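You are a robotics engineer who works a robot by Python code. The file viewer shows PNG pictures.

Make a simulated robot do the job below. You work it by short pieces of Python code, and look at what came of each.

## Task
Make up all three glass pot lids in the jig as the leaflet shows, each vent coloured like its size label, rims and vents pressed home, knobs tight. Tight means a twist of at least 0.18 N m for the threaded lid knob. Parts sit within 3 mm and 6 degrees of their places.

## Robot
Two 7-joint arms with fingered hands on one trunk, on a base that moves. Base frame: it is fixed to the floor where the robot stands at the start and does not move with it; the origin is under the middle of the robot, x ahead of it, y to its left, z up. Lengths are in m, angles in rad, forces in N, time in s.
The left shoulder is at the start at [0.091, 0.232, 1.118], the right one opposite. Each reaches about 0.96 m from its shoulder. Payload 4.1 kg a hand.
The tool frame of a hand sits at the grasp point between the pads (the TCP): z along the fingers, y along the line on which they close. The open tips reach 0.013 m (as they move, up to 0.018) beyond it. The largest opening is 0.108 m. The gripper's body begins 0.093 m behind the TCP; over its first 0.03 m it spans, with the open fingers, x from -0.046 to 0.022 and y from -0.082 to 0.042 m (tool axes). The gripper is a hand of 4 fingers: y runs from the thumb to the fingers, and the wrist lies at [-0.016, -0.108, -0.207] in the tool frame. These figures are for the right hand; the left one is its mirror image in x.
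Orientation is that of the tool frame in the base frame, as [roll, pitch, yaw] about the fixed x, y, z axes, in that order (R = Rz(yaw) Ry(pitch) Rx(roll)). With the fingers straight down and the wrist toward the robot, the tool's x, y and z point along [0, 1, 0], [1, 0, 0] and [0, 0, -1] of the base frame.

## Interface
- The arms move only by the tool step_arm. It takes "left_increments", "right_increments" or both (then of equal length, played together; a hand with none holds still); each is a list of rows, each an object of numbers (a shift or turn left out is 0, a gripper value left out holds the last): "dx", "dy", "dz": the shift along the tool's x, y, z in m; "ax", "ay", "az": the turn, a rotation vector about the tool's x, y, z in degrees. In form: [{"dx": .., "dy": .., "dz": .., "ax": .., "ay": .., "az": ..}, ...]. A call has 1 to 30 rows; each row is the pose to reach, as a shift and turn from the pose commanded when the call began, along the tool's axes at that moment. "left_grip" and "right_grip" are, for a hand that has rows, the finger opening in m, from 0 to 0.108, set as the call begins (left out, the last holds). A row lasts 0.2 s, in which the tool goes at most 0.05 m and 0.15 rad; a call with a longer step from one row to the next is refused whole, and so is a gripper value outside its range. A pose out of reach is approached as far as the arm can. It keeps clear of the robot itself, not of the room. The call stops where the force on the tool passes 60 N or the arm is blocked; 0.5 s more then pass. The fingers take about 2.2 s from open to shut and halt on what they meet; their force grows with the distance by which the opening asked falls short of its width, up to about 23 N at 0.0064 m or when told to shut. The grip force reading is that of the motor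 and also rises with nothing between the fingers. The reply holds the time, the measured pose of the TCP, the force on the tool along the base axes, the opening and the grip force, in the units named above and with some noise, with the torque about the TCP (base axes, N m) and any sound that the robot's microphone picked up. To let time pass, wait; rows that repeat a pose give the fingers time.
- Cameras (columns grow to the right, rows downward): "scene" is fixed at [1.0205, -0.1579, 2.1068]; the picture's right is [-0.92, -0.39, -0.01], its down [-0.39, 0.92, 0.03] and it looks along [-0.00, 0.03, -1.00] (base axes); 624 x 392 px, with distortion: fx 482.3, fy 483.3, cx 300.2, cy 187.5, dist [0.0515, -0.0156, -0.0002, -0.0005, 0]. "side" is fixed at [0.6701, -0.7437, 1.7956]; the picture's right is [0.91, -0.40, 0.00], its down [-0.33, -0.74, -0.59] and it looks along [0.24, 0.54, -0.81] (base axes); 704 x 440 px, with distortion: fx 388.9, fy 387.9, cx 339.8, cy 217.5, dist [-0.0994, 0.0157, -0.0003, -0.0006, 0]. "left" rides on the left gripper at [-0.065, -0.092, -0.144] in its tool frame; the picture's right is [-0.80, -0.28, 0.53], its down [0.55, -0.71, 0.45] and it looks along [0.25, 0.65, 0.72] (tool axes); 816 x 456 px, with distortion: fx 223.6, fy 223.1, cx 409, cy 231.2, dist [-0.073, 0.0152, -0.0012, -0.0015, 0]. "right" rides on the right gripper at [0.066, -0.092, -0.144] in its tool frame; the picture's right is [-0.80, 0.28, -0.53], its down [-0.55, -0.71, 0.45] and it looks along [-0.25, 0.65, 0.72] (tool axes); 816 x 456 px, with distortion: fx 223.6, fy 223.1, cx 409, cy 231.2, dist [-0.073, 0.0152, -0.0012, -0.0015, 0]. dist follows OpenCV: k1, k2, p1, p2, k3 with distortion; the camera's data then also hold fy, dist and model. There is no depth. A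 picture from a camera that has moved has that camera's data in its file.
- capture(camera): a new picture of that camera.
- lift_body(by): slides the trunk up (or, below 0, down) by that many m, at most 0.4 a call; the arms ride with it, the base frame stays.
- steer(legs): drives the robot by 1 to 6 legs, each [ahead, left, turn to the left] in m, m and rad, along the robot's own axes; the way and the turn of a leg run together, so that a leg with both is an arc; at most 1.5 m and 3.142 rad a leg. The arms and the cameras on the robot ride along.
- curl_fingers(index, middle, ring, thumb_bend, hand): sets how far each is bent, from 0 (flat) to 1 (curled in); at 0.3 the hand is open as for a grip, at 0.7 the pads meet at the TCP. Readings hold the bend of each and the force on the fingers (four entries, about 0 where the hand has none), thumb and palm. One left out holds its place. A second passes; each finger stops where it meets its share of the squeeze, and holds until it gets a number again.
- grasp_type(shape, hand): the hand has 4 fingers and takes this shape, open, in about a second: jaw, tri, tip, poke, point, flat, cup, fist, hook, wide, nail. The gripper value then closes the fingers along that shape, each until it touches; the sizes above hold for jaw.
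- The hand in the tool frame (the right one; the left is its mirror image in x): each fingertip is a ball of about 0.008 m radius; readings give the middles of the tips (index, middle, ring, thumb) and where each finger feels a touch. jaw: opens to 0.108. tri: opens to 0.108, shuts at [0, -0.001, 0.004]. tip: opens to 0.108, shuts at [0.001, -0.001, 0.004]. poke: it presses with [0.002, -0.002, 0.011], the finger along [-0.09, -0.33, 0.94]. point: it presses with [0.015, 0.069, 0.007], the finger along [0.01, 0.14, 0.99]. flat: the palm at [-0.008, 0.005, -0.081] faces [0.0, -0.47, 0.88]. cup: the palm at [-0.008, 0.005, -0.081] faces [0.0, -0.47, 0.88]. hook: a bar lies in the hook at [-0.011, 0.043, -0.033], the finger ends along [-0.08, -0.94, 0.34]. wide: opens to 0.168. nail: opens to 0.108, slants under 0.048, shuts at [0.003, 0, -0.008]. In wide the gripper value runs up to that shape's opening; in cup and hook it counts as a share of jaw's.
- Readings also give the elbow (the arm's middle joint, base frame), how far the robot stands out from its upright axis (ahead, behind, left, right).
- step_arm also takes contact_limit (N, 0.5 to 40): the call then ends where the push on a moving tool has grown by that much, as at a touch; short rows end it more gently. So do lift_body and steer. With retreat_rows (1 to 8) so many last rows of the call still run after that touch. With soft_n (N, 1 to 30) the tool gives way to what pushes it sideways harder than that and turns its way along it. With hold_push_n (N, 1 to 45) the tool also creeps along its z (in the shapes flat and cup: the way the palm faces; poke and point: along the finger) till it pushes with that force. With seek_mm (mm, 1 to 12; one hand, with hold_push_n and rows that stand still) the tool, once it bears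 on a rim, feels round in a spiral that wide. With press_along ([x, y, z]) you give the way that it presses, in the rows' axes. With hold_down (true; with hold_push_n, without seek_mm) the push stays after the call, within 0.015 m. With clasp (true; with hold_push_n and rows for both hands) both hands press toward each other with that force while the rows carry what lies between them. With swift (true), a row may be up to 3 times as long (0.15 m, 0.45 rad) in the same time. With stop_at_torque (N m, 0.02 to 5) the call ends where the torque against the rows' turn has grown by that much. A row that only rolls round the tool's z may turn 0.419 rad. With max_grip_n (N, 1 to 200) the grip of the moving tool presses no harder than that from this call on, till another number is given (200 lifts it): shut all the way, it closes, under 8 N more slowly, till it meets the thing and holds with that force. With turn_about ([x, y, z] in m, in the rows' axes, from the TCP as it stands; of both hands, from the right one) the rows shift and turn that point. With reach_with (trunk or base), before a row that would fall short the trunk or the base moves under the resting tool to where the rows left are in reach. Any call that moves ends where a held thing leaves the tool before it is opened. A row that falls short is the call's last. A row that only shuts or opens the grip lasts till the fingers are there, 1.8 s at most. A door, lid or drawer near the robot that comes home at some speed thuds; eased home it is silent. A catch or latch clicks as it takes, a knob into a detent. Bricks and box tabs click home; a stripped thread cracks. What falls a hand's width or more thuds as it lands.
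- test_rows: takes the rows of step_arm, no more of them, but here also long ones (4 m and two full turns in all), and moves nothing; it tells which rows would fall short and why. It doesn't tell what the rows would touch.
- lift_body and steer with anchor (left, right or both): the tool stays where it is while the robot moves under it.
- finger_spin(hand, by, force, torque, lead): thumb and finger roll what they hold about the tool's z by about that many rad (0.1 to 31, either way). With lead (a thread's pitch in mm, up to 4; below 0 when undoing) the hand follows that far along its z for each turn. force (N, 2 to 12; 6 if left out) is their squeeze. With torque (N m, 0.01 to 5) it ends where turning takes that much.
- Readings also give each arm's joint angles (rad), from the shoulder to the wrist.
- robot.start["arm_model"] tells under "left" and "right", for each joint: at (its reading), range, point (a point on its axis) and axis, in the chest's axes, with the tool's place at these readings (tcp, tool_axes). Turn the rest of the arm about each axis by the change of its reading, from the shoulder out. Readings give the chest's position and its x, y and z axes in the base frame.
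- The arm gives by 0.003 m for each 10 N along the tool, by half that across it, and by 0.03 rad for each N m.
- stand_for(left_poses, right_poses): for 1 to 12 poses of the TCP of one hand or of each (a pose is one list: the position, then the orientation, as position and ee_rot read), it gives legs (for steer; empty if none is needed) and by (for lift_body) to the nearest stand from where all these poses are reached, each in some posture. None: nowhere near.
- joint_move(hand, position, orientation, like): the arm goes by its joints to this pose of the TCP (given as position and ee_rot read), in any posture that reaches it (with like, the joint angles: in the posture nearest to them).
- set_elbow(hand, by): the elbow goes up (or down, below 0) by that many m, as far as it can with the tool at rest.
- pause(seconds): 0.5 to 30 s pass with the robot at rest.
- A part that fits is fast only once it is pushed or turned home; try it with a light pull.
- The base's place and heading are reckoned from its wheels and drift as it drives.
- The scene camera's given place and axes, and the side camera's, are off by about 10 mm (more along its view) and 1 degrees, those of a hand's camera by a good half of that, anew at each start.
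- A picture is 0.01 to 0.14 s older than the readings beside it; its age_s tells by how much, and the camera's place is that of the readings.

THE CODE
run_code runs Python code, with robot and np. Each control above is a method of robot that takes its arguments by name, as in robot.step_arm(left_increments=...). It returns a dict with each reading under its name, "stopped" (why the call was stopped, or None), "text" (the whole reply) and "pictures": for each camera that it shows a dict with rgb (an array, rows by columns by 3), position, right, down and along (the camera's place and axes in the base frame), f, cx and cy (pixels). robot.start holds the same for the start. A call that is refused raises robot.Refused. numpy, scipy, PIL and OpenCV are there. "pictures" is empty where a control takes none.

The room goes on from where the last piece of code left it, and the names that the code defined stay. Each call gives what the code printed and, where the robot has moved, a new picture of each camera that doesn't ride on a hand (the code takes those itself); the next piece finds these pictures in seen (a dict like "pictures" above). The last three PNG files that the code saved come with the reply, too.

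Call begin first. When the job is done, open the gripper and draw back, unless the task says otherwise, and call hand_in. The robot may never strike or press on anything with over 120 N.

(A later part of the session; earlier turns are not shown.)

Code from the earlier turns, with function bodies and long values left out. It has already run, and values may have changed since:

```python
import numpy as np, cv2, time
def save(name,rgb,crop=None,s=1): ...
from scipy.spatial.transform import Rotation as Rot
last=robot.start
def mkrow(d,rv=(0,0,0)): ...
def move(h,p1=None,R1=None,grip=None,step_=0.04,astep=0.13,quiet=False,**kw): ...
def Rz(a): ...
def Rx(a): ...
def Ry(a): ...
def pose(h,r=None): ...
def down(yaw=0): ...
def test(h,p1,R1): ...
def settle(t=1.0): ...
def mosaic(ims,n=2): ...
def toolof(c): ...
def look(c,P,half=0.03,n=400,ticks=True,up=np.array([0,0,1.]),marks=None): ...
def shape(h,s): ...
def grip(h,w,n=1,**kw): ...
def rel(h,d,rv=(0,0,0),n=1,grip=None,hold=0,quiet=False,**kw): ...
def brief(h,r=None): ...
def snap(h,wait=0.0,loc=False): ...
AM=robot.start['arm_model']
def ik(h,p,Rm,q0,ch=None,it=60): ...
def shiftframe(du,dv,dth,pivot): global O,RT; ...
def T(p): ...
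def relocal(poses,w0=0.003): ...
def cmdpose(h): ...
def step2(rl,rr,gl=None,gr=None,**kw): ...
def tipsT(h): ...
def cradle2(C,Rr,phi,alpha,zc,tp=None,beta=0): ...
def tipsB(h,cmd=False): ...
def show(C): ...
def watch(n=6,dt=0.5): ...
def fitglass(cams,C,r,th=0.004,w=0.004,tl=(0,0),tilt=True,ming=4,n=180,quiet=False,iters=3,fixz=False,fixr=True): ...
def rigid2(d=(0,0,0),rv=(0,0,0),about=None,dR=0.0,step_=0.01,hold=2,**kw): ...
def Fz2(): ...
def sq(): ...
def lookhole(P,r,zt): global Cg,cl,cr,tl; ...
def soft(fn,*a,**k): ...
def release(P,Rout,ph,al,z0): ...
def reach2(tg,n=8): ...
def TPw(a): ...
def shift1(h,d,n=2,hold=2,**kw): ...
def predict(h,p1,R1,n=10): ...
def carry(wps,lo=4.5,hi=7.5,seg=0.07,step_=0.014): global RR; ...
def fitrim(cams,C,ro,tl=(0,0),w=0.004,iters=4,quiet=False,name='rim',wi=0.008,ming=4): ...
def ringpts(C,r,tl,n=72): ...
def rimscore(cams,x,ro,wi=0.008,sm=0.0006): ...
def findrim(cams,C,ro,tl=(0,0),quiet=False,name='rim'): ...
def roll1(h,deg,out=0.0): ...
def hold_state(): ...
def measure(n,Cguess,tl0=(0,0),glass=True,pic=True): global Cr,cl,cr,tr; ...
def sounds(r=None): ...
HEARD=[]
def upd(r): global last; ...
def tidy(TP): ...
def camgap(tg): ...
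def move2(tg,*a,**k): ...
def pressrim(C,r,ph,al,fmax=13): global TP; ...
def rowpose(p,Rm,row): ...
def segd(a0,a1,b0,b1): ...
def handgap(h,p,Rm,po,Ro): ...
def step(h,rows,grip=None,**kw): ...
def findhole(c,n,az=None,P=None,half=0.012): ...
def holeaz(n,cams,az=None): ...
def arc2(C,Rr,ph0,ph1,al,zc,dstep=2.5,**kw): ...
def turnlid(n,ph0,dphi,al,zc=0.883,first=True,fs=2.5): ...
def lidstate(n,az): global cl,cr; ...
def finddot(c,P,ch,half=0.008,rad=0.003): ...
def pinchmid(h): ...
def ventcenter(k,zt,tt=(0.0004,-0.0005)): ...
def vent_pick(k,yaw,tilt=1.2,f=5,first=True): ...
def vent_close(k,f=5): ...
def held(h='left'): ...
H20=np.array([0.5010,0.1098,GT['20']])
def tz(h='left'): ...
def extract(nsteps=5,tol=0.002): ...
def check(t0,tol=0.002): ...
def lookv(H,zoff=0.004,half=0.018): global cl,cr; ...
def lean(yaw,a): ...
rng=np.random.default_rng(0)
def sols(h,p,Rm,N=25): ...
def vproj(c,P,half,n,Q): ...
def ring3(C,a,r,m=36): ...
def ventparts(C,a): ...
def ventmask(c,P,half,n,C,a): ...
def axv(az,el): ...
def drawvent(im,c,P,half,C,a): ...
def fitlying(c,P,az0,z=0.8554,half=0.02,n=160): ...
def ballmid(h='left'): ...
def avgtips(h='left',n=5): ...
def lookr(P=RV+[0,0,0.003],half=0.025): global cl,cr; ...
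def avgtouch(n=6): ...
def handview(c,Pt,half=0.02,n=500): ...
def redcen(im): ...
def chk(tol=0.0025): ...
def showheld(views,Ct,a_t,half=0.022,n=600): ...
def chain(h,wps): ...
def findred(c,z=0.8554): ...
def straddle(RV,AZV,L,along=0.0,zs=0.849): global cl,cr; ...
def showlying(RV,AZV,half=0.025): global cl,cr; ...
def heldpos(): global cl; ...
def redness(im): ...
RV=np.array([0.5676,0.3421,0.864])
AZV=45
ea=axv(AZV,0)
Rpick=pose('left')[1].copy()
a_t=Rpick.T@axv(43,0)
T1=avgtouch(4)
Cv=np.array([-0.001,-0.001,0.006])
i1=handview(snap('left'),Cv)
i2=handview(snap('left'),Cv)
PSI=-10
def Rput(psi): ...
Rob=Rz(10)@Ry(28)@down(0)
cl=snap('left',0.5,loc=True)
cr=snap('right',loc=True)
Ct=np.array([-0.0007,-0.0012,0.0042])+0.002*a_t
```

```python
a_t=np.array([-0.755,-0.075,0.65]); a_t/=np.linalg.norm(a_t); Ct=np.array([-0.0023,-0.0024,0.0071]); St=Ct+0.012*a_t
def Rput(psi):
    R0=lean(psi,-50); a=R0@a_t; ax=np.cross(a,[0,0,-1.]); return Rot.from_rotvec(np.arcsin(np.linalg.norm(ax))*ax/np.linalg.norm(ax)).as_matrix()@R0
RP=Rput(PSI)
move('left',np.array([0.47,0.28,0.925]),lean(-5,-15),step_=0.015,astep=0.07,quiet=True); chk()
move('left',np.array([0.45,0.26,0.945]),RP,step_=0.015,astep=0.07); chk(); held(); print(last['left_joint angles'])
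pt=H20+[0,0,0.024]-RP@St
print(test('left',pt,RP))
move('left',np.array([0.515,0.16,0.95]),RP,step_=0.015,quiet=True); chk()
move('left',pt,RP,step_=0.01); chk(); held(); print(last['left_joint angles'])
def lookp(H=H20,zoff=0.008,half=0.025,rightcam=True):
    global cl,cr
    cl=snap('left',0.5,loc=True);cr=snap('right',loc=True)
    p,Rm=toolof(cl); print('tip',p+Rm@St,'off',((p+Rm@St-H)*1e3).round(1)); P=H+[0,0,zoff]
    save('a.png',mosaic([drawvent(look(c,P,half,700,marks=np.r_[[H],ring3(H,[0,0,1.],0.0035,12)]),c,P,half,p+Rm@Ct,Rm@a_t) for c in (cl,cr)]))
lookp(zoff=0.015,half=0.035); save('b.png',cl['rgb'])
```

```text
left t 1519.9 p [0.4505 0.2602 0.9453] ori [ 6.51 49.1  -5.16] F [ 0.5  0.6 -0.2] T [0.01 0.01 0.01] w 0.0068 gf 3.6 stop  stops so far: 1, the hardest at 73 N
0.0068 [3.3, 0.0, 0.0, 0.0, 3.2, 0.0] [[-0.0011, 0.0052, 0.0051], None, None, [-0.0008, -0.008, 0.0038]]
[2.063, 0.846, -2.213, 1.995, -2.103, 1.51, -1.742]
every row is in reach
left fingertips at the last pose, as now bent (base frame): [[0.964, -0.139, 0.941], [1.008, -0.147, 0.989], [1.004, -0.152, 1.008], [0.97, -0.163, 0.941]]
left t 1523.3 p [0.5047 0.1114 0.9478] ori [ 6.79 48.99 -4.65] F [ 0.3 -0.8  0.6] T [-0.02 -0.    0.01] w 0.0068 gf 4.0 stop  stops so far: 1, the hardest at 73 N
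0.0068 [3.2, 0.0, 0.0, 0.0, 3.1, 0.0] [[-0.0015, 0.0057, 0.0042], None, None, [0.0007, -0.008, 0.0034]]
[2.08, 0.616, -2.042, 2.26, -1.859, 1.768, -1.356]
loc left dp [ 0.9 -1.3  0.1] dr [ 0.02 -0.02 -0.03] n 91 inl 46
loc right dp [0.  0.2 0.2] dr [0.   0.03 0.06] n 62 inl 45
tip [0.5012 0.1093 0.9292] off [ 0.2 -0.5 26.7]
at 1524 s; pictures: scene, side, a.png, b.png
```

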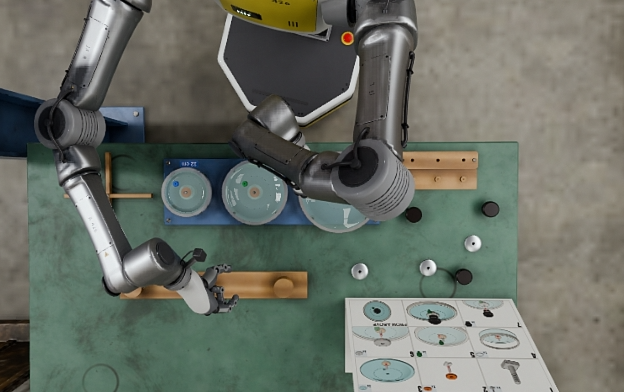

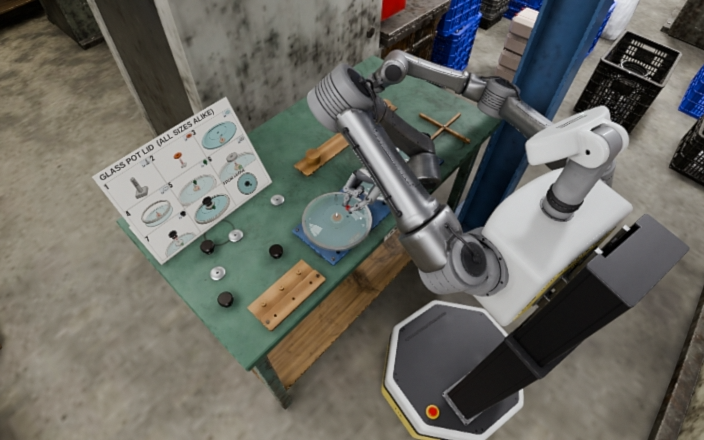

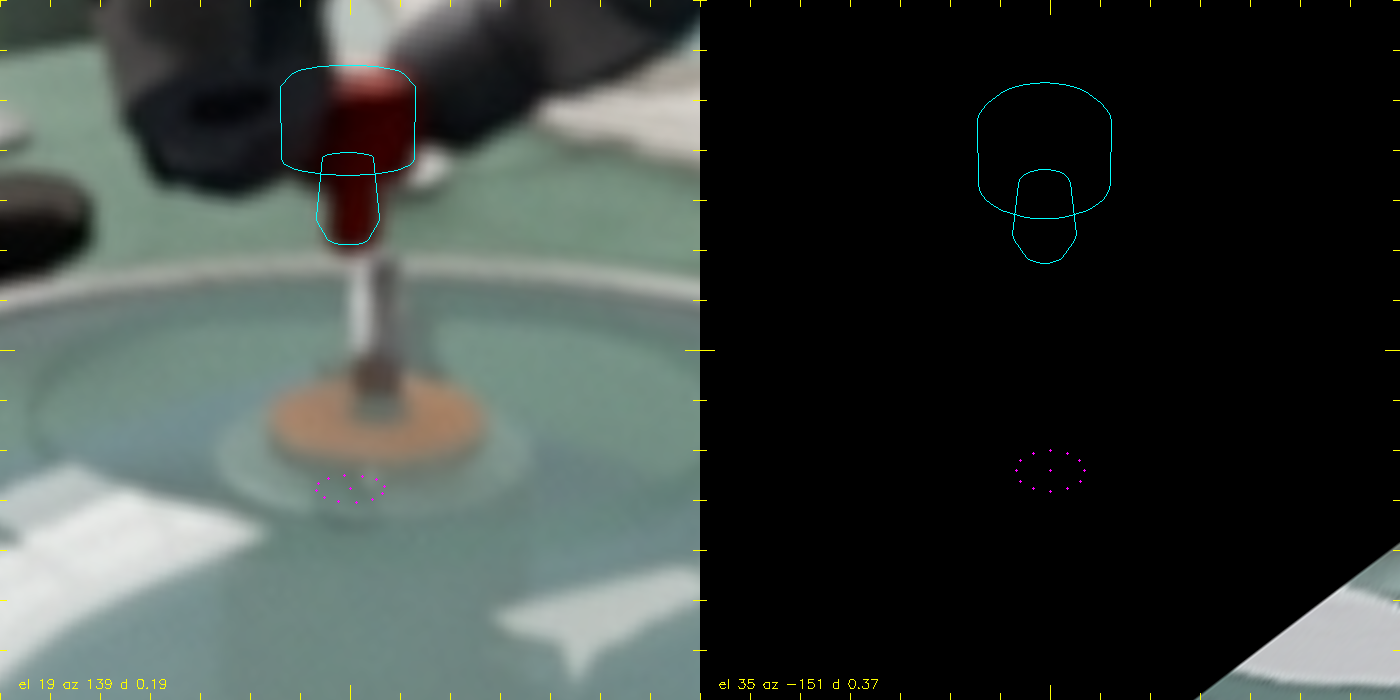

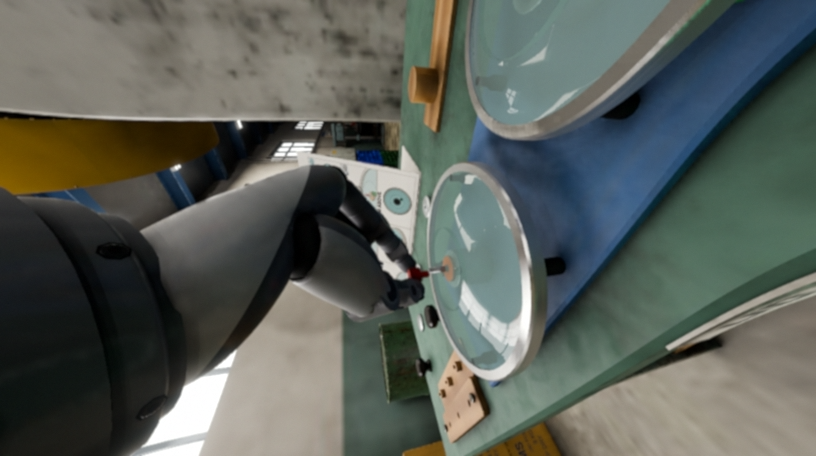

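```python
pl,Rl=pose('left')
camoff=np.array([0.066,-0.092,-0.144]); cRight=np.array([-0.80,0.28,-0.53]); cDown=np.array([-0.55,-0.71,0.45]); cAl=np.array([-0.25,0.65,0.72])
def pix(p,Rm,P):
    d=Rm.T@(P-p)-camoff; z=d@cAl; return 409+223.6*0.93*(d@cRight)/z,231+223.1*0.93*(d@cDown)/z,z
res=[]; q0=np.array(last['right_joint angles']); rg=np.array(AM['right']['range'])
for k in range(2500):
    yaw,tx,ly=rng.uniform(-20,70),rng.uniform(-50,0),rng.uniform(0,60)
    Rm=Rz(yaw)@Rx(tx)@Ry(ly)@down(0)
    p=np.array([rng.uniform(0.36,0.62),rng.uniform(0.22,0.34),rng.uniform(0.94,0.98)])
    x,y,z=pix(p,Rm,H20)
    if not(z>0 and 60<x<760 and 30<y<425): continue
    cam=p+Rm@camoff; d=cam-H20; az=np.degrees(np.arctan2(d[1],d[0])); el=np.degrees(np.arcsin(d[2]/np.linalg.norm(d)))
    if az<45: continue
    if handgap('right',p,Rm,pl,Rl)<0.04: continue
    q,pts=ik('right',p,Rm,q0,it=40)
    if q is None: continue
    mg=np.min(np.minimum(q-rg[:,0],rg[:,1]-q))
    if mg>0.1: res.append((az,el,np.linalg.norm(d),mg,yaw,tx,ly,p,q,pts))
res.sort(key=lambda r:-r[0]); print(len(res))
for r in res[:8]+sorted(res,key=lambda r:r[1])[:6]: print(np.round(r[:7],2),r[7].round(3),r[8].round(2),'elb',r[9][3].round(2),'wr',r[9][5].round(2))
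im=look(cl,H20,0.015,600).astype(float); g=im.mean(2); m,s=np.median(g[200:400,200:400]),g[200:400,200:400].std()
save('a.png',np.clip((im-m)*6+128,0,255).astype(np.uint8))
```

```text
269
[156.86  59.47   0.27   0.2   21.8  -20.12   1.27] [0.418 0.222 0.97 ] [ 1.83 -0.2  -1.14  0.52 -1.68  1.38 -2.69] elb [0.71 0.   1.18] wr [0.45 0.2  1.2 ]
[144.48  60.93   0.29   0.31   2.2  -20.8   14.49] [0.414 0.223 0.976] [ 1.74 -0.09 -1.1   0.74 -1.74  1.34 -2.15] elb [0.76 0.02 1.17] wr [0.48 0.19 1.2 ]
[144.15  61.26   0.24   0.4   -5.21 -13.84   2.71] [0.472 0.225 0.946] [ 1.73 -0.   -1.2   0.95 -1.89  1.42 -1.98] elb [0.79 0.02 1.17] wr [0.49 0.17 1.17]
[142.91  57.5    0.29   0.24  -5.46 -24.29   3.23] [0.437 0.221 0.974] [ 1.82 -0.16 -1.13  0.57 -1.72  1.5  -2.19] elb [0.73 0.01 1.18] wr [0.46 0.2  1.21]
[141.21  51.97   0.32   0.12 -15.06 -30.47  18.64] [0.363 0.229 0.973] [ 1.81 -0.28 -1.03  0.38 -1.68  1.37 -1.96] elb [ 0.69 -0.01  1.17] wr [0.44 0.21 1.19]
[139.03  54.56   0.3    0.25 -17.78 -27.73  24.07] [0.372 0.232 0.966] [ 1.71 -0.15 -1.05  0.69 -1.79  1.3  -1.7 ] elb [0.74 0.01 1.15] wr [0.46 0.19 1.18]
[138.66  56.08   0.28   0.31 -18.78 -22.85  24.94] [0.39  0.236 0.954] [ 1.67 -0.09 -1.08  0.85 -1.89  1.27 -1.59] elb [0.77 0.02 1.14] wr [0.48 0.17 1.16]
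[132.12  69.24   0.22   0.45  16.55 -15.13   1.37] [0.494 0.235 0.945] [ 1.69  0.05 -1.19  0.93 -1.79  1.33 -2.45] elb [0.82 0.03 1.16] wr [0.53 0.19 1.17]
[ 61.4   35.76   0.37   0.15   0.1  -48.4   49.06] [0.58  0.328 0.955] [ 1.53  0.02 -0.92  0.18 -1.31  1.42 -2.44] elb [0.83 0.03 1.11] wr [0.75 0.35 1.12]
[ 50.37  36.31   0.33   0.24  34.34 -47.59  58.28] [0.619 0.237 0.942] [ 1.42  0.12 -1.    0.4  -1.18  1.66 -2.76] elb [0.87 0.02 1.08] wr [0.77 0.34 1.09]
[ 61.31  37.66   0.34   0.25   6.99 -48.84  43.82] [0.587 0.291 0.945] [ 1.51  0.05 -0.98  0.28 -1.32  1.51 -2.52] elb [0.84 0.03 1.1 ] wr [0.74 0.34 1.12]
[ 55.76  38.15   0.35   0.61  -9.21 -46.4   37.15] [0.613 0.293 0.944] [ 1.43  0.23 -0.99  0.69 -1.44  1.39 -2.15] elb [0.92 0.02 1.09] wr [0.76 0.31 1.13]
[ 50.64  38.46   0.34   0.28  34.26 -48.86  58.14] [0.62  0.235 0.958] [ 1.44  0.13 -1.    0.41 -1.18  1.69 -2.72] elb [0.88 0.02 1.08] wr [0.77 0.34 1.1 ]
[ 57.76  38.54   0.37   0.28  10.3  -43.52  51.38] [0.591 0.312 0.967] [ 1.5   0.08 -0.93  0.32 -1.28  1.44 -2.55] elb [0.85 0.03 1.1 ] wr [0.76 0.34 1.13]
at 1524 s; pictures: a.png
```

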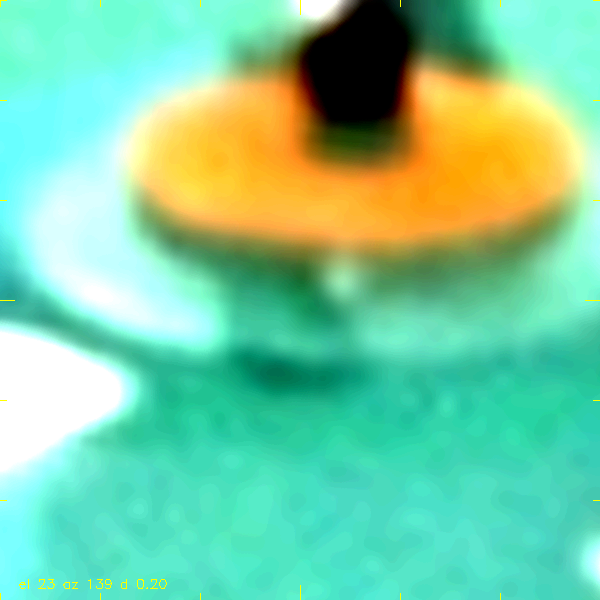

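```python
def lookl(H=H20,zoff=0.005,half=0.016,gain=3.5):
    global cl
    cl=snap('left',0.5,loc=True); p,Rm=toolof(cl); off=(p+Rm@St-H)*1e3
    print('tip off',off.round(1),'lat',round(off@axv(49,0),1),'depth',round(off@axv(139,0),1)); P=H+[0,0,zoff]; held()
    im=look(cl,P,half,700); f=im.astype(float); m=np.median(f[430:600,250:450].mean(2))
    en=np.clip((f-m)*gain+128,0,255).astype(np.uint8)
    save('a.png',mosaic([drawvent(look(cl,P,half,700,marks=np.r_[[H],ring3(H,[0,0,1.],0.0035,12)]),cl,P,half,p+Rm@Ct,Rm@a_t),en]))
    return off
rel('left',-0.0006*axv(49,0)+0.0005*axv(139,0)+[0,0,-0.021],n=8,contact_limit=1.2); chk()
off=lookl()
```

```text
left t 1525.8 p [0.5051 0.1115 0.9237] ori [ 6.45 49.1  -4.71] F [-0.8  0.4 -0.4] T [ 0.01  0.03 -0.02] w 0.0068 gf 3.3 stop  stops so far: 1, the hardest at 73 N
loc left dp [ 1.  -0.7  0. ] dr [ 0.02 -0.05 -0.02] n 91 inl 51
tip off [0.7 0.5 3.4] lat 0.8 depth -0.2
0.0068 [3.2, 0.0, 0.0, 0.0, 3.3, 0.0] [[-0.0013, 0.0052, 0.0053], None, None, [-0.0004, -0.0081, 0.0036]]
at 1526 s; pictures: scene, side, a.png
```

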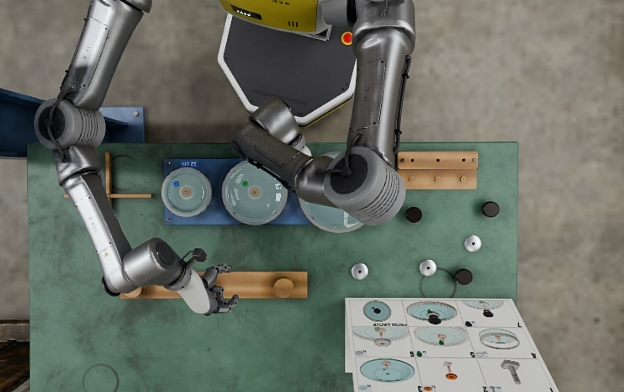

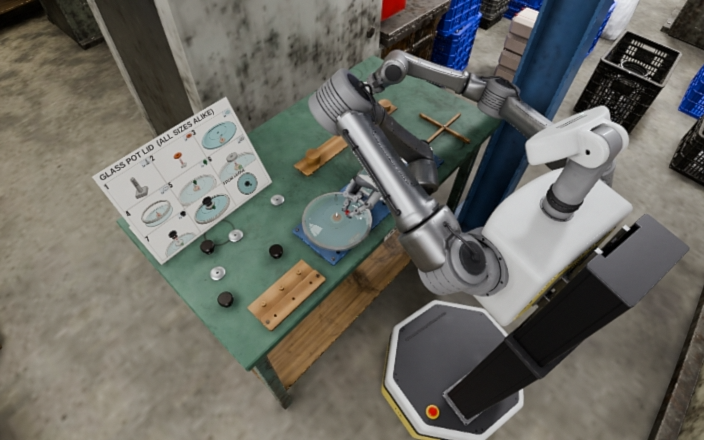

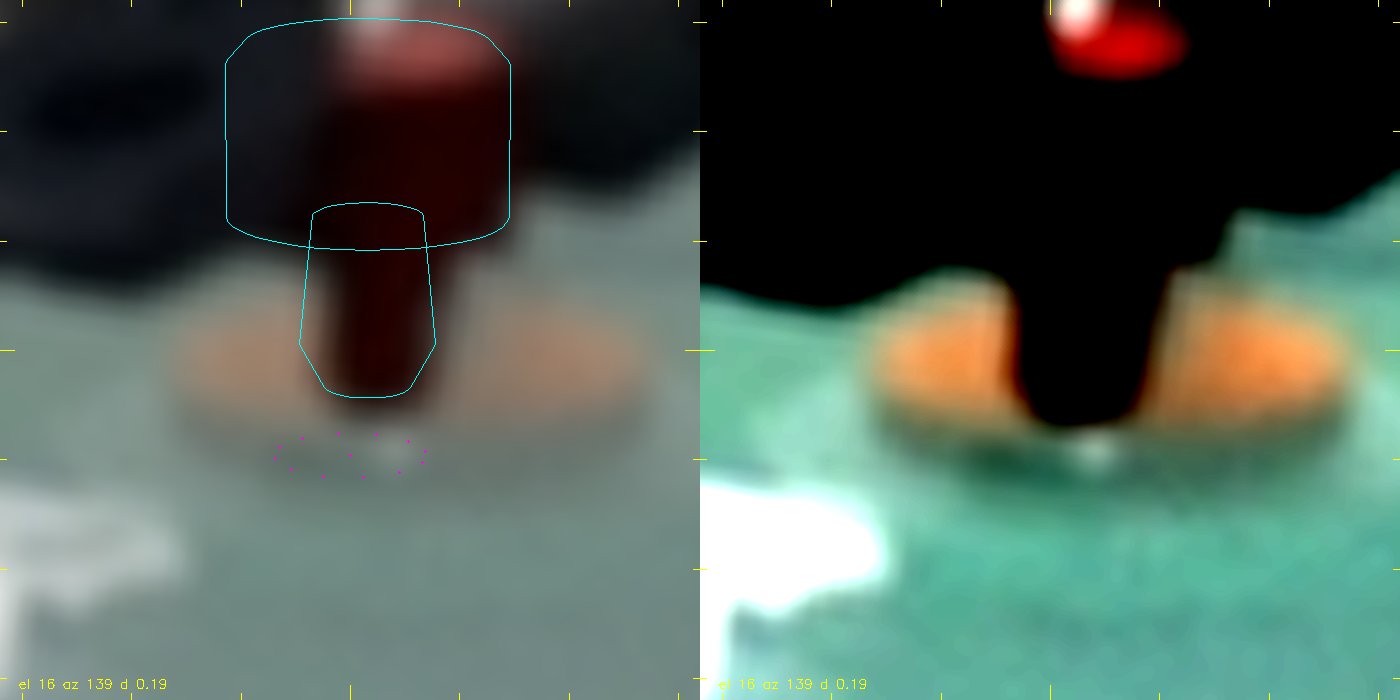

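```python
rel('left',-0.0016*axv(49,0)+[0,0,0.0005],n=2); chk()
off=lookl()
```

```text
left t 1526.8 p [0.5052 0.1109 0.9258] ori [ 6.45 48.99 -4.82] F [ 0.7 -0.6  0.3] T [-0.   -0.01 -0.01] w 0.0068 gf 3.6 stop  stops so far: 1, the hardest at 73 N
loc left dp [ 0.1 -2.  -0.1] dr [-0.02 -0.01 -0.02] n 81 inl 43
tip off [-0.3 -1.2  5.1] lat -1.1 depth -0.6
0.0068 [3.2, 0.1, 0.0, 0.1, 3.2, 0.0] [[-0.0002, 0.0041, 0.0048], None, None, [-0.0001, -0.0077, 0.0042]]
at 1527 s; pictures: scene, side, a.png
```

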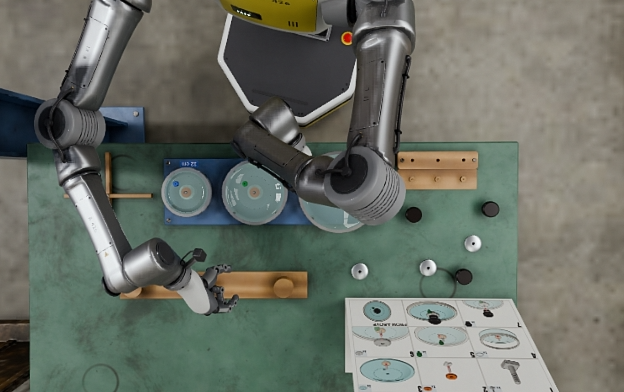

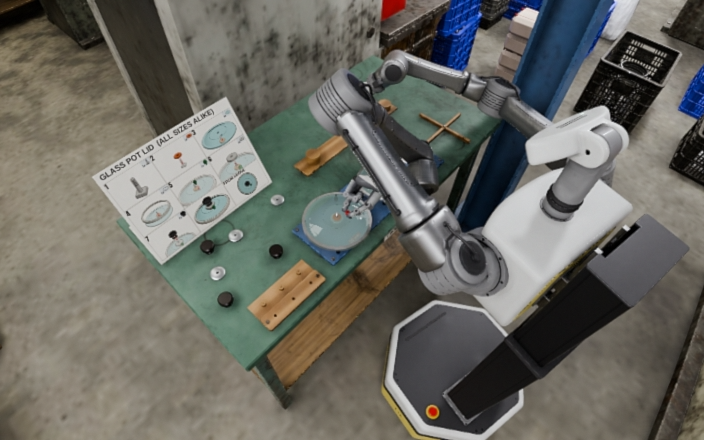

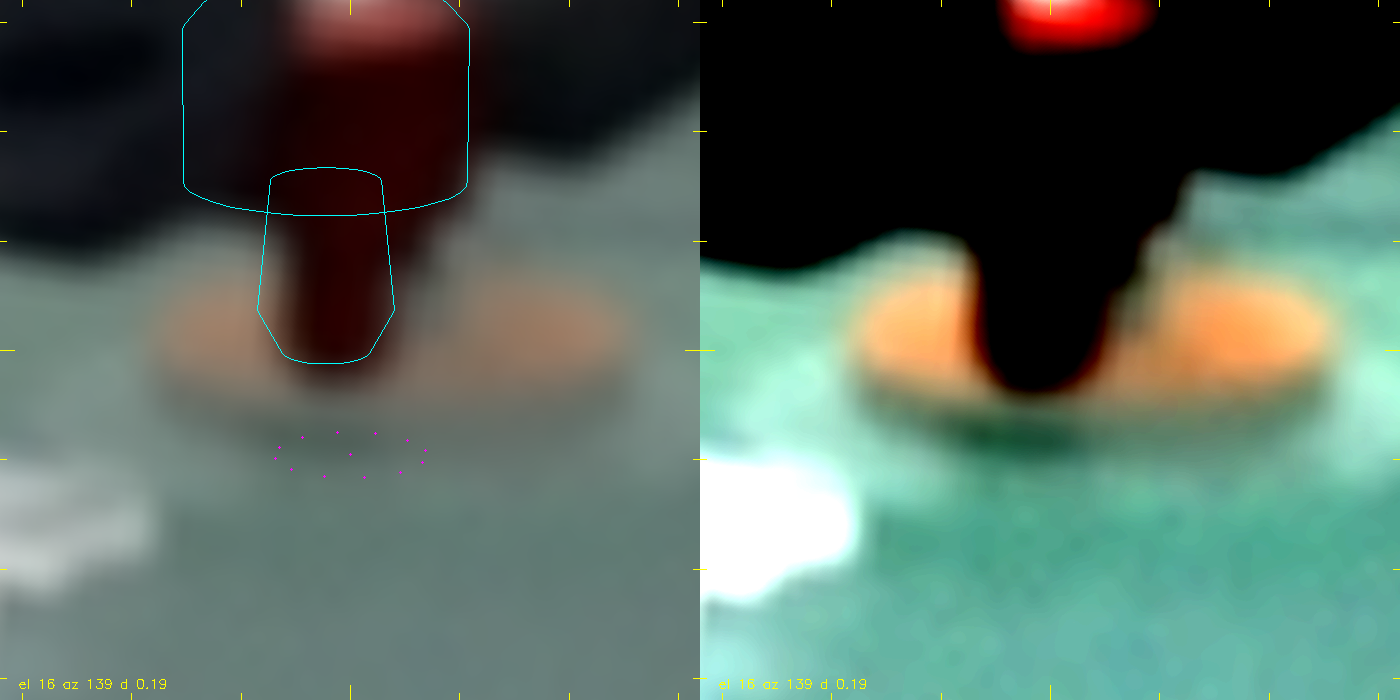

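```python
z0=np.mean([ (settle(0.5),pose('left')[0][2])[1] for i in range(2)]); print(z0)
r=rel('left',-0.0003*axv(49,0)+[0,0,-0.009],n=14,contact_limit=1.2)
held(); print(last['left_mean force'] if 'left_mean force' in last else None)
off=lookl()
```

```text
0.9258000000000002
left t 1531.3 p [0.5044 0.1114 0.9161] ori [ 6.45 49.1  -4.82] F [-0.5 -0.3 -0.6] T [-0.01  0.   -0.01] w 0.0067 gf 3.4 stop  stops so far: 1, the hardest at 73 N
0.0067 [3.2, 0.1, 0.0, 0.1, 3.2, 0.1] [[-0.0006, 0.0055, 0.0051], None, None, [-0.0012, -0.0078, 0.0041]]
None
loc left dp [ 1.2 -1.6  0.3] dr [-0.   -0.    0.01] n 88 inl 48
tip off [-0.1 -1.4 -4.1] lat -1.2 depth -0.8
0.0067 [3.2, 0.0, 0.0, 0.1, 3.2, 0.0] [[-0.0008, 0.0048, 0.0052], None, None, [0.0, -0.0076, 0.0046]]
at 1532 s; pictures: scene, side, a.png
```

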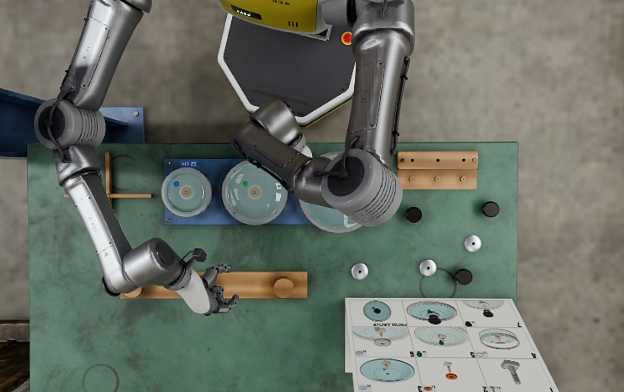

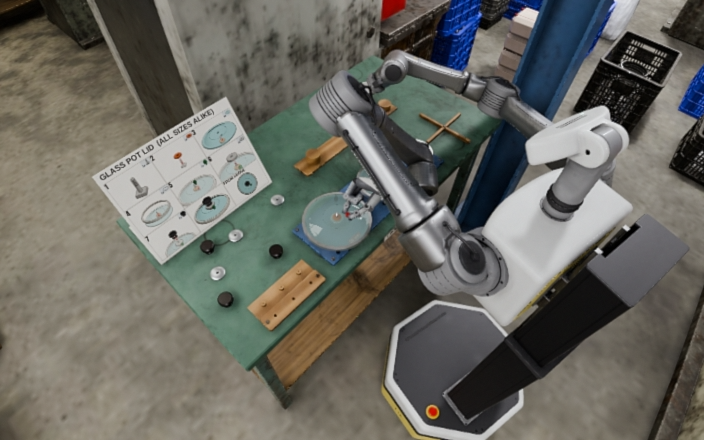

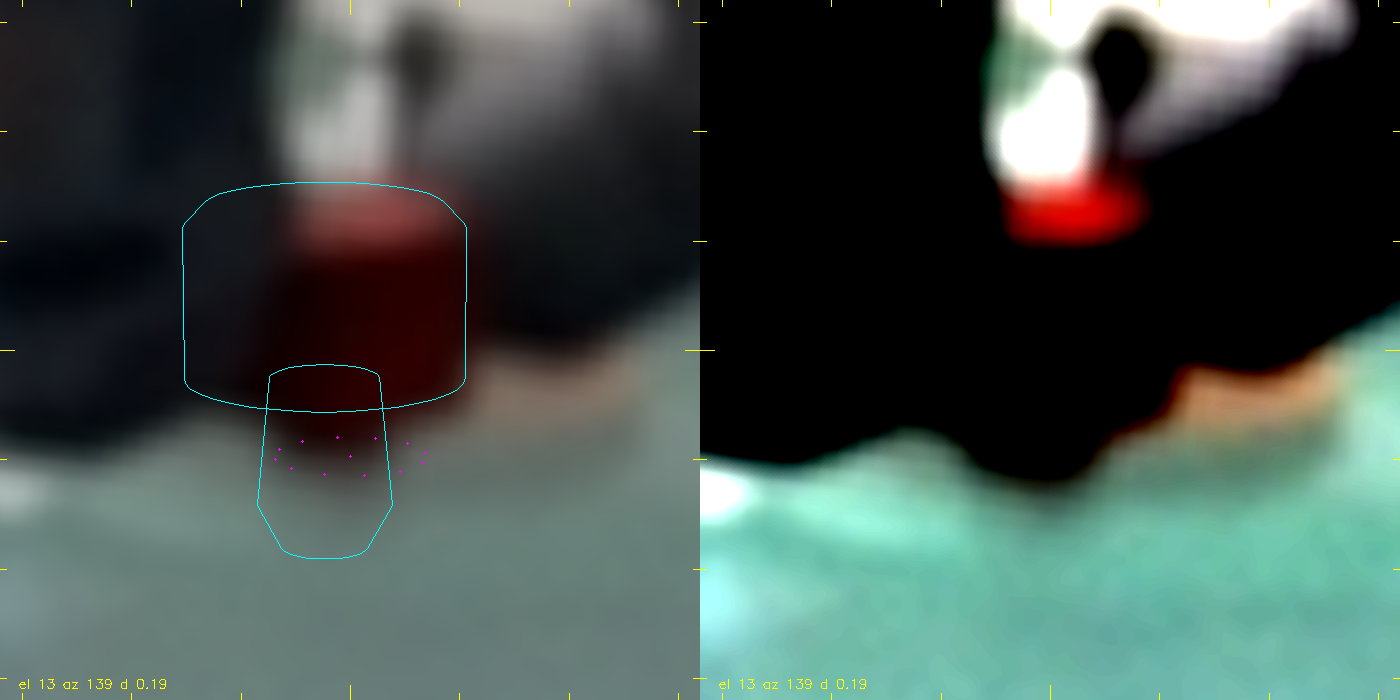

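```python
r=soft(rel,'left',[0,0,-0.005],n=8,contact_limit=2.5)
held(); print(HEARD[-2:])
off=lookl()
```

```text
left t 1533.0 p [0.5041 0.1115 0.917 ] ori [ 6.28 49.1  -4.94] F [-0.5  0.3  0.1] T [-0.01 -0.02  0.  ] w 0.0077 gf 3.5 stop stopped in row 3 (left hand): the force on the tool changed by as much as was asked; the commanded pose now li stops so far: 1, the hardest at 73 N
0.0077 [3.1, 0.1, 0.0, 0.1, 3.3, 0.0] [[0.0, 0.0042, 0.0034], None, None, [0.0, -0.009, 0.0036]]
[(1285.5, 'heard: snap'), (1343.9, 'heard: snap')]
loc left dp [ 1.1 -2.2  0.4] dr [ 0.   -0.02  0.01] n 80 inl 44
tip off [ 0.3 -1.8 -3.8] lat -1.2 depth -1.4
0.0077 [3.0, 0.0, 0.0, 0.1, 3.4, 0.0] [[-0.0007, 0.0043, 0.0038], None, None, [0.0002, -0.0095, 0.0043]]
at 1533 s; pictures: scene, side, a.png
```

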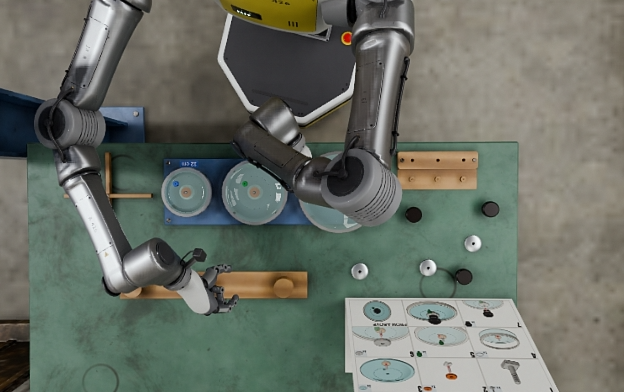

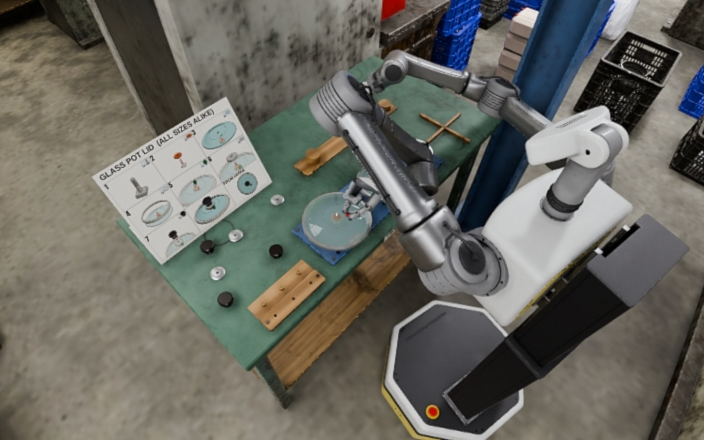

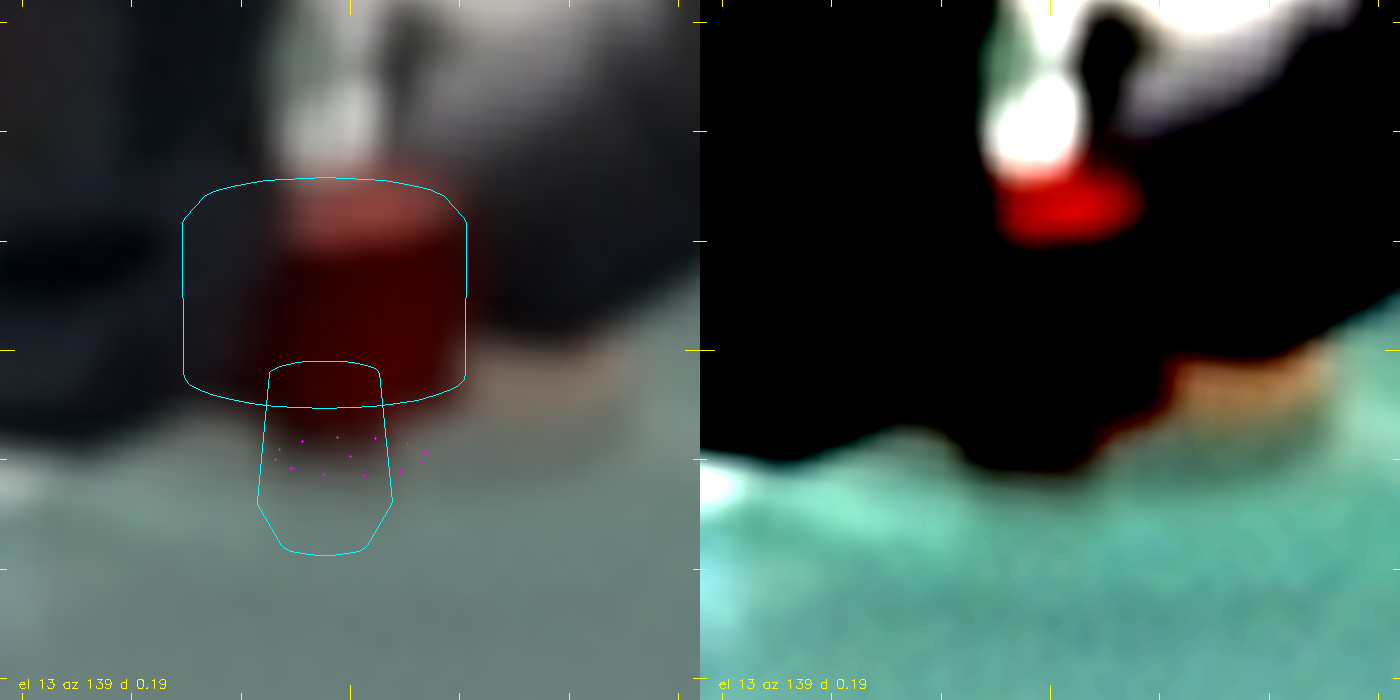

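```python
soft(grip,'left',0.020,5); held(); print(HEARD[-1:])
off=lookl(half=0.02)
```

```text
0.0177 [0.0, 0.1, 0.0, 0.1, 0.1, 0.0] None
[(1343.9, 'heard: snap')]
loc left dp [ 1.  -1.9  0.2] dr [-0.02 -0.02  0.02] n 78 inl 45
tip off [ 0.2 -1.6 -4. ] lat -1.0 depth -1.2
0.0177 [0.0, 0.0, 0.0, 0.1, 0.0, 0.1] None
at 1536 s; pictures: scene, side, a.png
```

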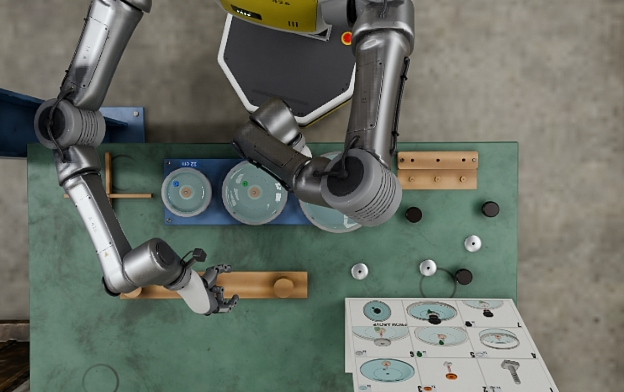

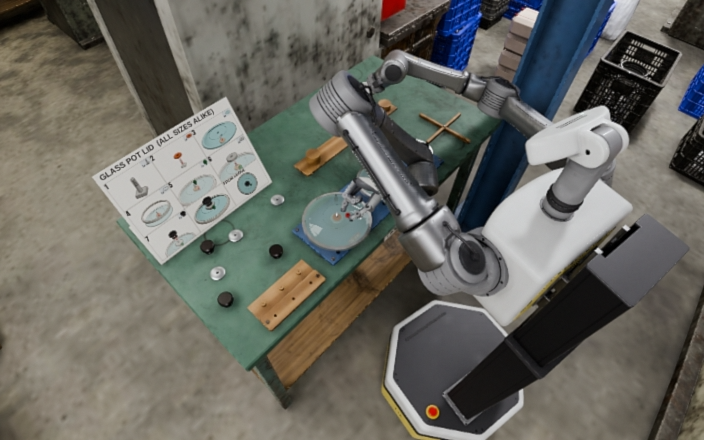

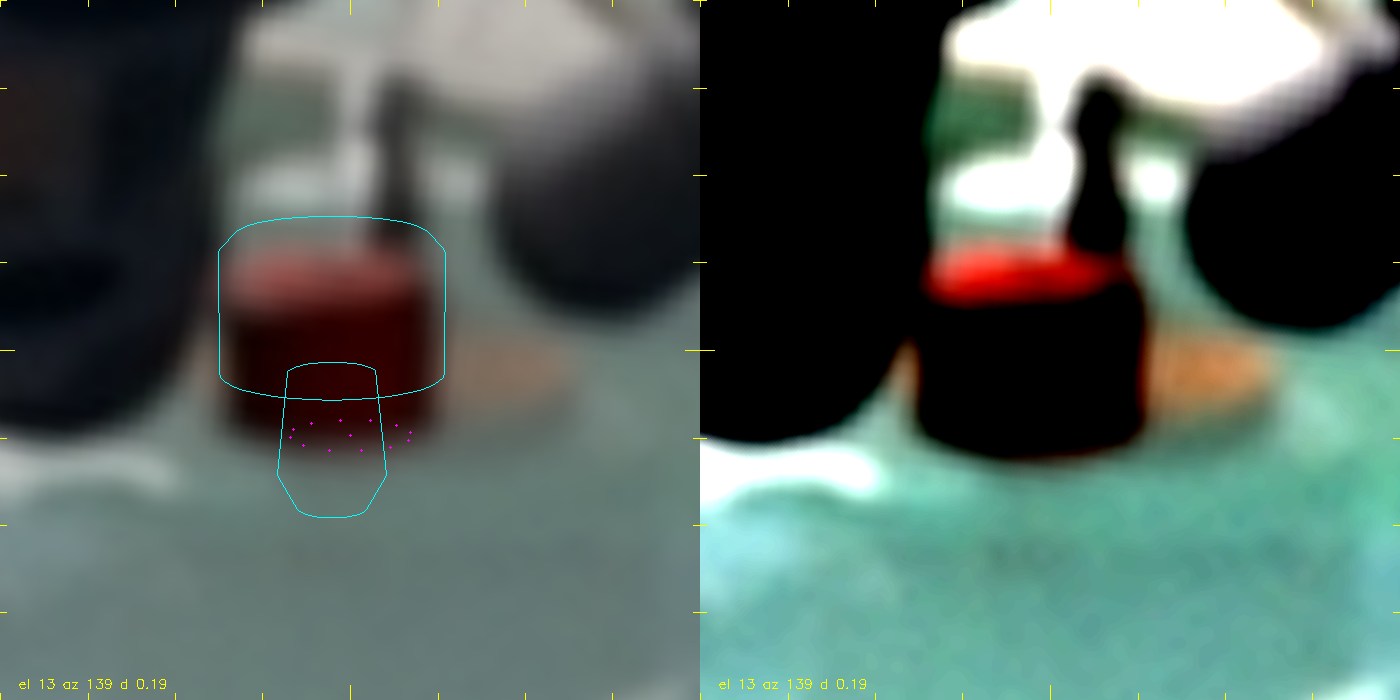

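```python
rel('left',[0,0,0.035],n=5)
print(chain('left',[([0.505,0.13,0.955],down(-12))]))
move('left',np.array([0.505,0.125,0.955]),down(-12),astep=0.1); print(last['left_joint angles'],T(np.array(last['left_elbow'])))
shape('left','nail'); grip('left',0.0,3,max_grip_n=8); print(last['left_fingertips'])
Rob=Ry(25)@down(0)
if chain('right',[([0.72,0.15,0.95],Rob)]): move('right',np.array([0.72,0.15,0.95]),Rob)
move('left',np.array([0.4995,0.110,0.925]),down(-12),step_=0.02)
cl=snap('left',0.5,loc=True);cr=snap('right',loc=True)
p,Rm=toolof(cl); Np=p+Rm@np.array([-0.0018,-0.0003,0.001]); print(Np)
P=H20+[0,0,0.012]
save('a.png',mosaic([look(c,P,0.025,700,marks=[Np,H20+[0,0,0.009]]) for c in(cl,cr)]))
```

```text
left t 1537.5 p [0.505  0.1113 0.9511] ori [ 6.45 48.99 -4.82] F [-0.3 -0.4  0.1] T [ 0.05 -0.03  0.  ] w 0.0177 gf 0.2 stop  stops so far: 1, the hardest at 73 N
[0.505 0.13  0.955] [ 2.03  1.39 -1.95  2.37 -2.02  1.06 -1.56] margin 0.13 elbow [0.18 0.02 1.33] wrist [0.47 0.03 1.16]
True
left t 1539.9 p [0.5042 0.1242 0.9556] ori [  0.15   0.11 -12.15] F [-0.9 -0.4 -0.1] T [-0.02  0.02  0.02] w 0.0177 gf 0.0 stop  stops so far: 1, the hardest at 73 N
[2.04, 1.401, -1.951, 2.412, -2.025, 1.077, -1.538] [0.1736 0.0101 1.3263]
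[[-0.0037, 0.0037, -0.0083], [0.0094, -0.0036, -0.056], [0.0279, -0.0071, -0.065], [-0.0019, -0.0076, -0.0089]]
[0.72 0.15 0.95] [ 1.24  0.84 -0.99  1.97 -2.05  1.12 -1.84] margin 0.37 elbow [ 1.13 -0.09  1.1 ] wrist [0.82 0.04 1.13]
right t 1546.9 p [0.7198 0.1529 0.9501] ori [-0.15 25.21 -0.12] F [ 0.4 -0.9 -0.1] T [0.01 0.01 0.  ] w 0.0521 gf 0.1 stop  stops so far: 1, the hardest at 73 N
left t 1547.8 p [0.5004 0.1097 0.9273] ori [  0.26   0.11 -12.15] F [0.5 0.3 0.8] T [-0.03  0.01 -0.02] w 0.0001 gf 7.7 stop  stops so far: 1, the hardest at 73 N
loc left dp [-0.1 -0.7  0.4] dr [ 0.02 -0.01  0.03] n 168 inl 87
loc right dp [ 0.2  0.4 -0.1] dr [0.01 0.01 0.08] n 187 inl 112
[0.5013 0.1092 0.9266]
at 1548 s; pictures: scene, side, a.png
```

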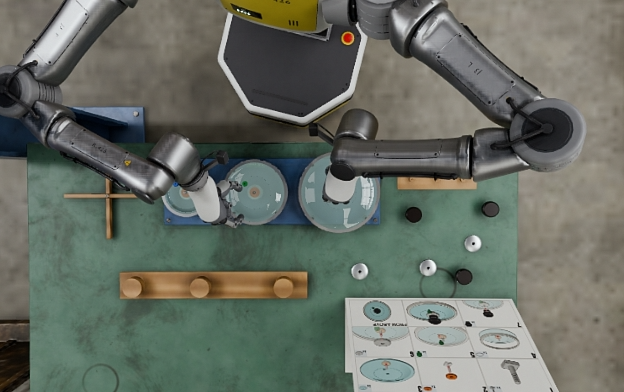

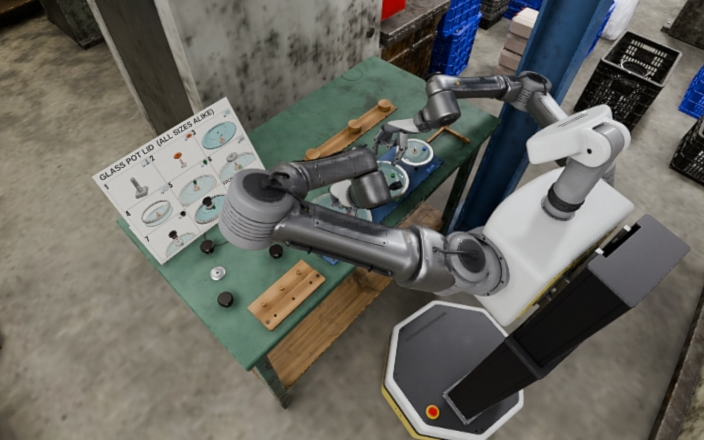

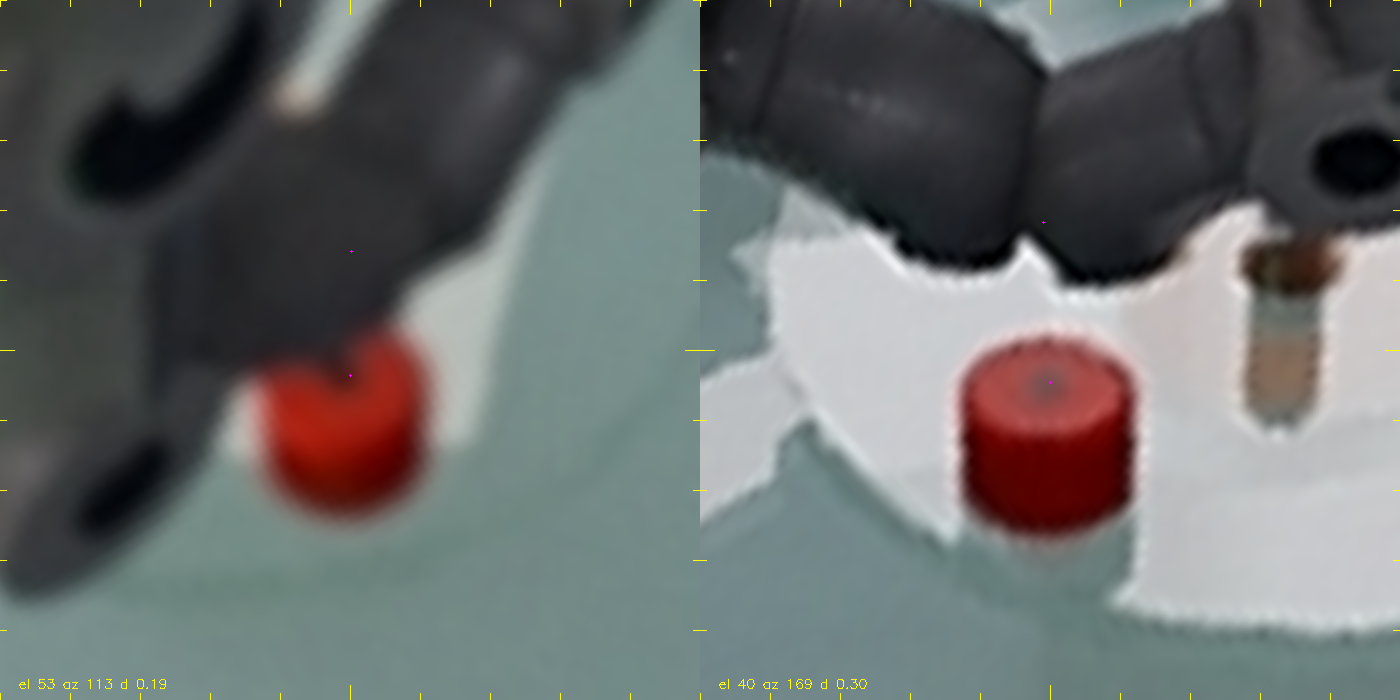

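```python
rel('left',[-0.0005,0.0006,-0.010],n=4,contact_limit=2)
r=soft(rel,'left',[0,0,-0.010],n=12,contact_limit=6); held(); print(HEARD[-2:])
z=mkrow(np.zeros(3),np.zeros(3))
soft(step,'left',[z]*8,hold_push_n=6); brief('left'); held(); print(HEARD[-2:])
cl=snap('left',0.5,loc=True);cr=snap('right',loc=True)
save('a.png',mosaic([look(c,P,0.025,700,marks=[H20+[0,0,0.009]]) for c in(cl,cr)]))
```

```text
left t 1549.6 p [0.5    0.1113 0.9182] ori [  0.15   0.11 -12.15] F [-0.3 -0.7  0.2] T [-0.01  0.    0.01] w 0.0001 gf 7.8 stop  stops so far: 1, the hardest at 73 N
>>> 1551.8 heard: snap
left t 1551.8 p [0.4972 0.1107 0.9135] ori [  0.26   0.11 -12.15] F [-0.4  0.1  1.4] T [ 0.01 -0.    0.01] w 0.0001 gf 8.0 stop stopped in row 8 (left hand): the force on the tool changed by as much as was asked; the commanded pose now li heard: snap stops so far: 1, the hardest at 73 N
0.0001 [0.0, 0.0, 0.0, 0.1, 0.1, 0.1] None
[(1343.9, 'heard: snap'), (1551.8, 'heard: snap')]
left t 1553.7 p [0.4985 0.1104 0.9131] ori [  0.26   0.06 -12.04] F [-1.   1.5  4.7] T [-0.01 -0.01  0.03] w 0.0001 gf 7.9 stop  stops so far: 1, the hardest at 73 N
0.0001 [0.0, 0.0, 0.1, 0.0, 0.1, 0.0] None
[(1343.9, 'heard: snap'), (1551.8, 'heard: snap')]
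loc left dp [-0.2 -0.6  0.6] dr [ 0.01  0.03 -0.01] n 159 inl 83
loc right dp [0.4 0.4 0.1] dr [ 0.02 -0.02  0.07] n 191 inl 110
at 1554 s; pictures: scene, side, a.png
```

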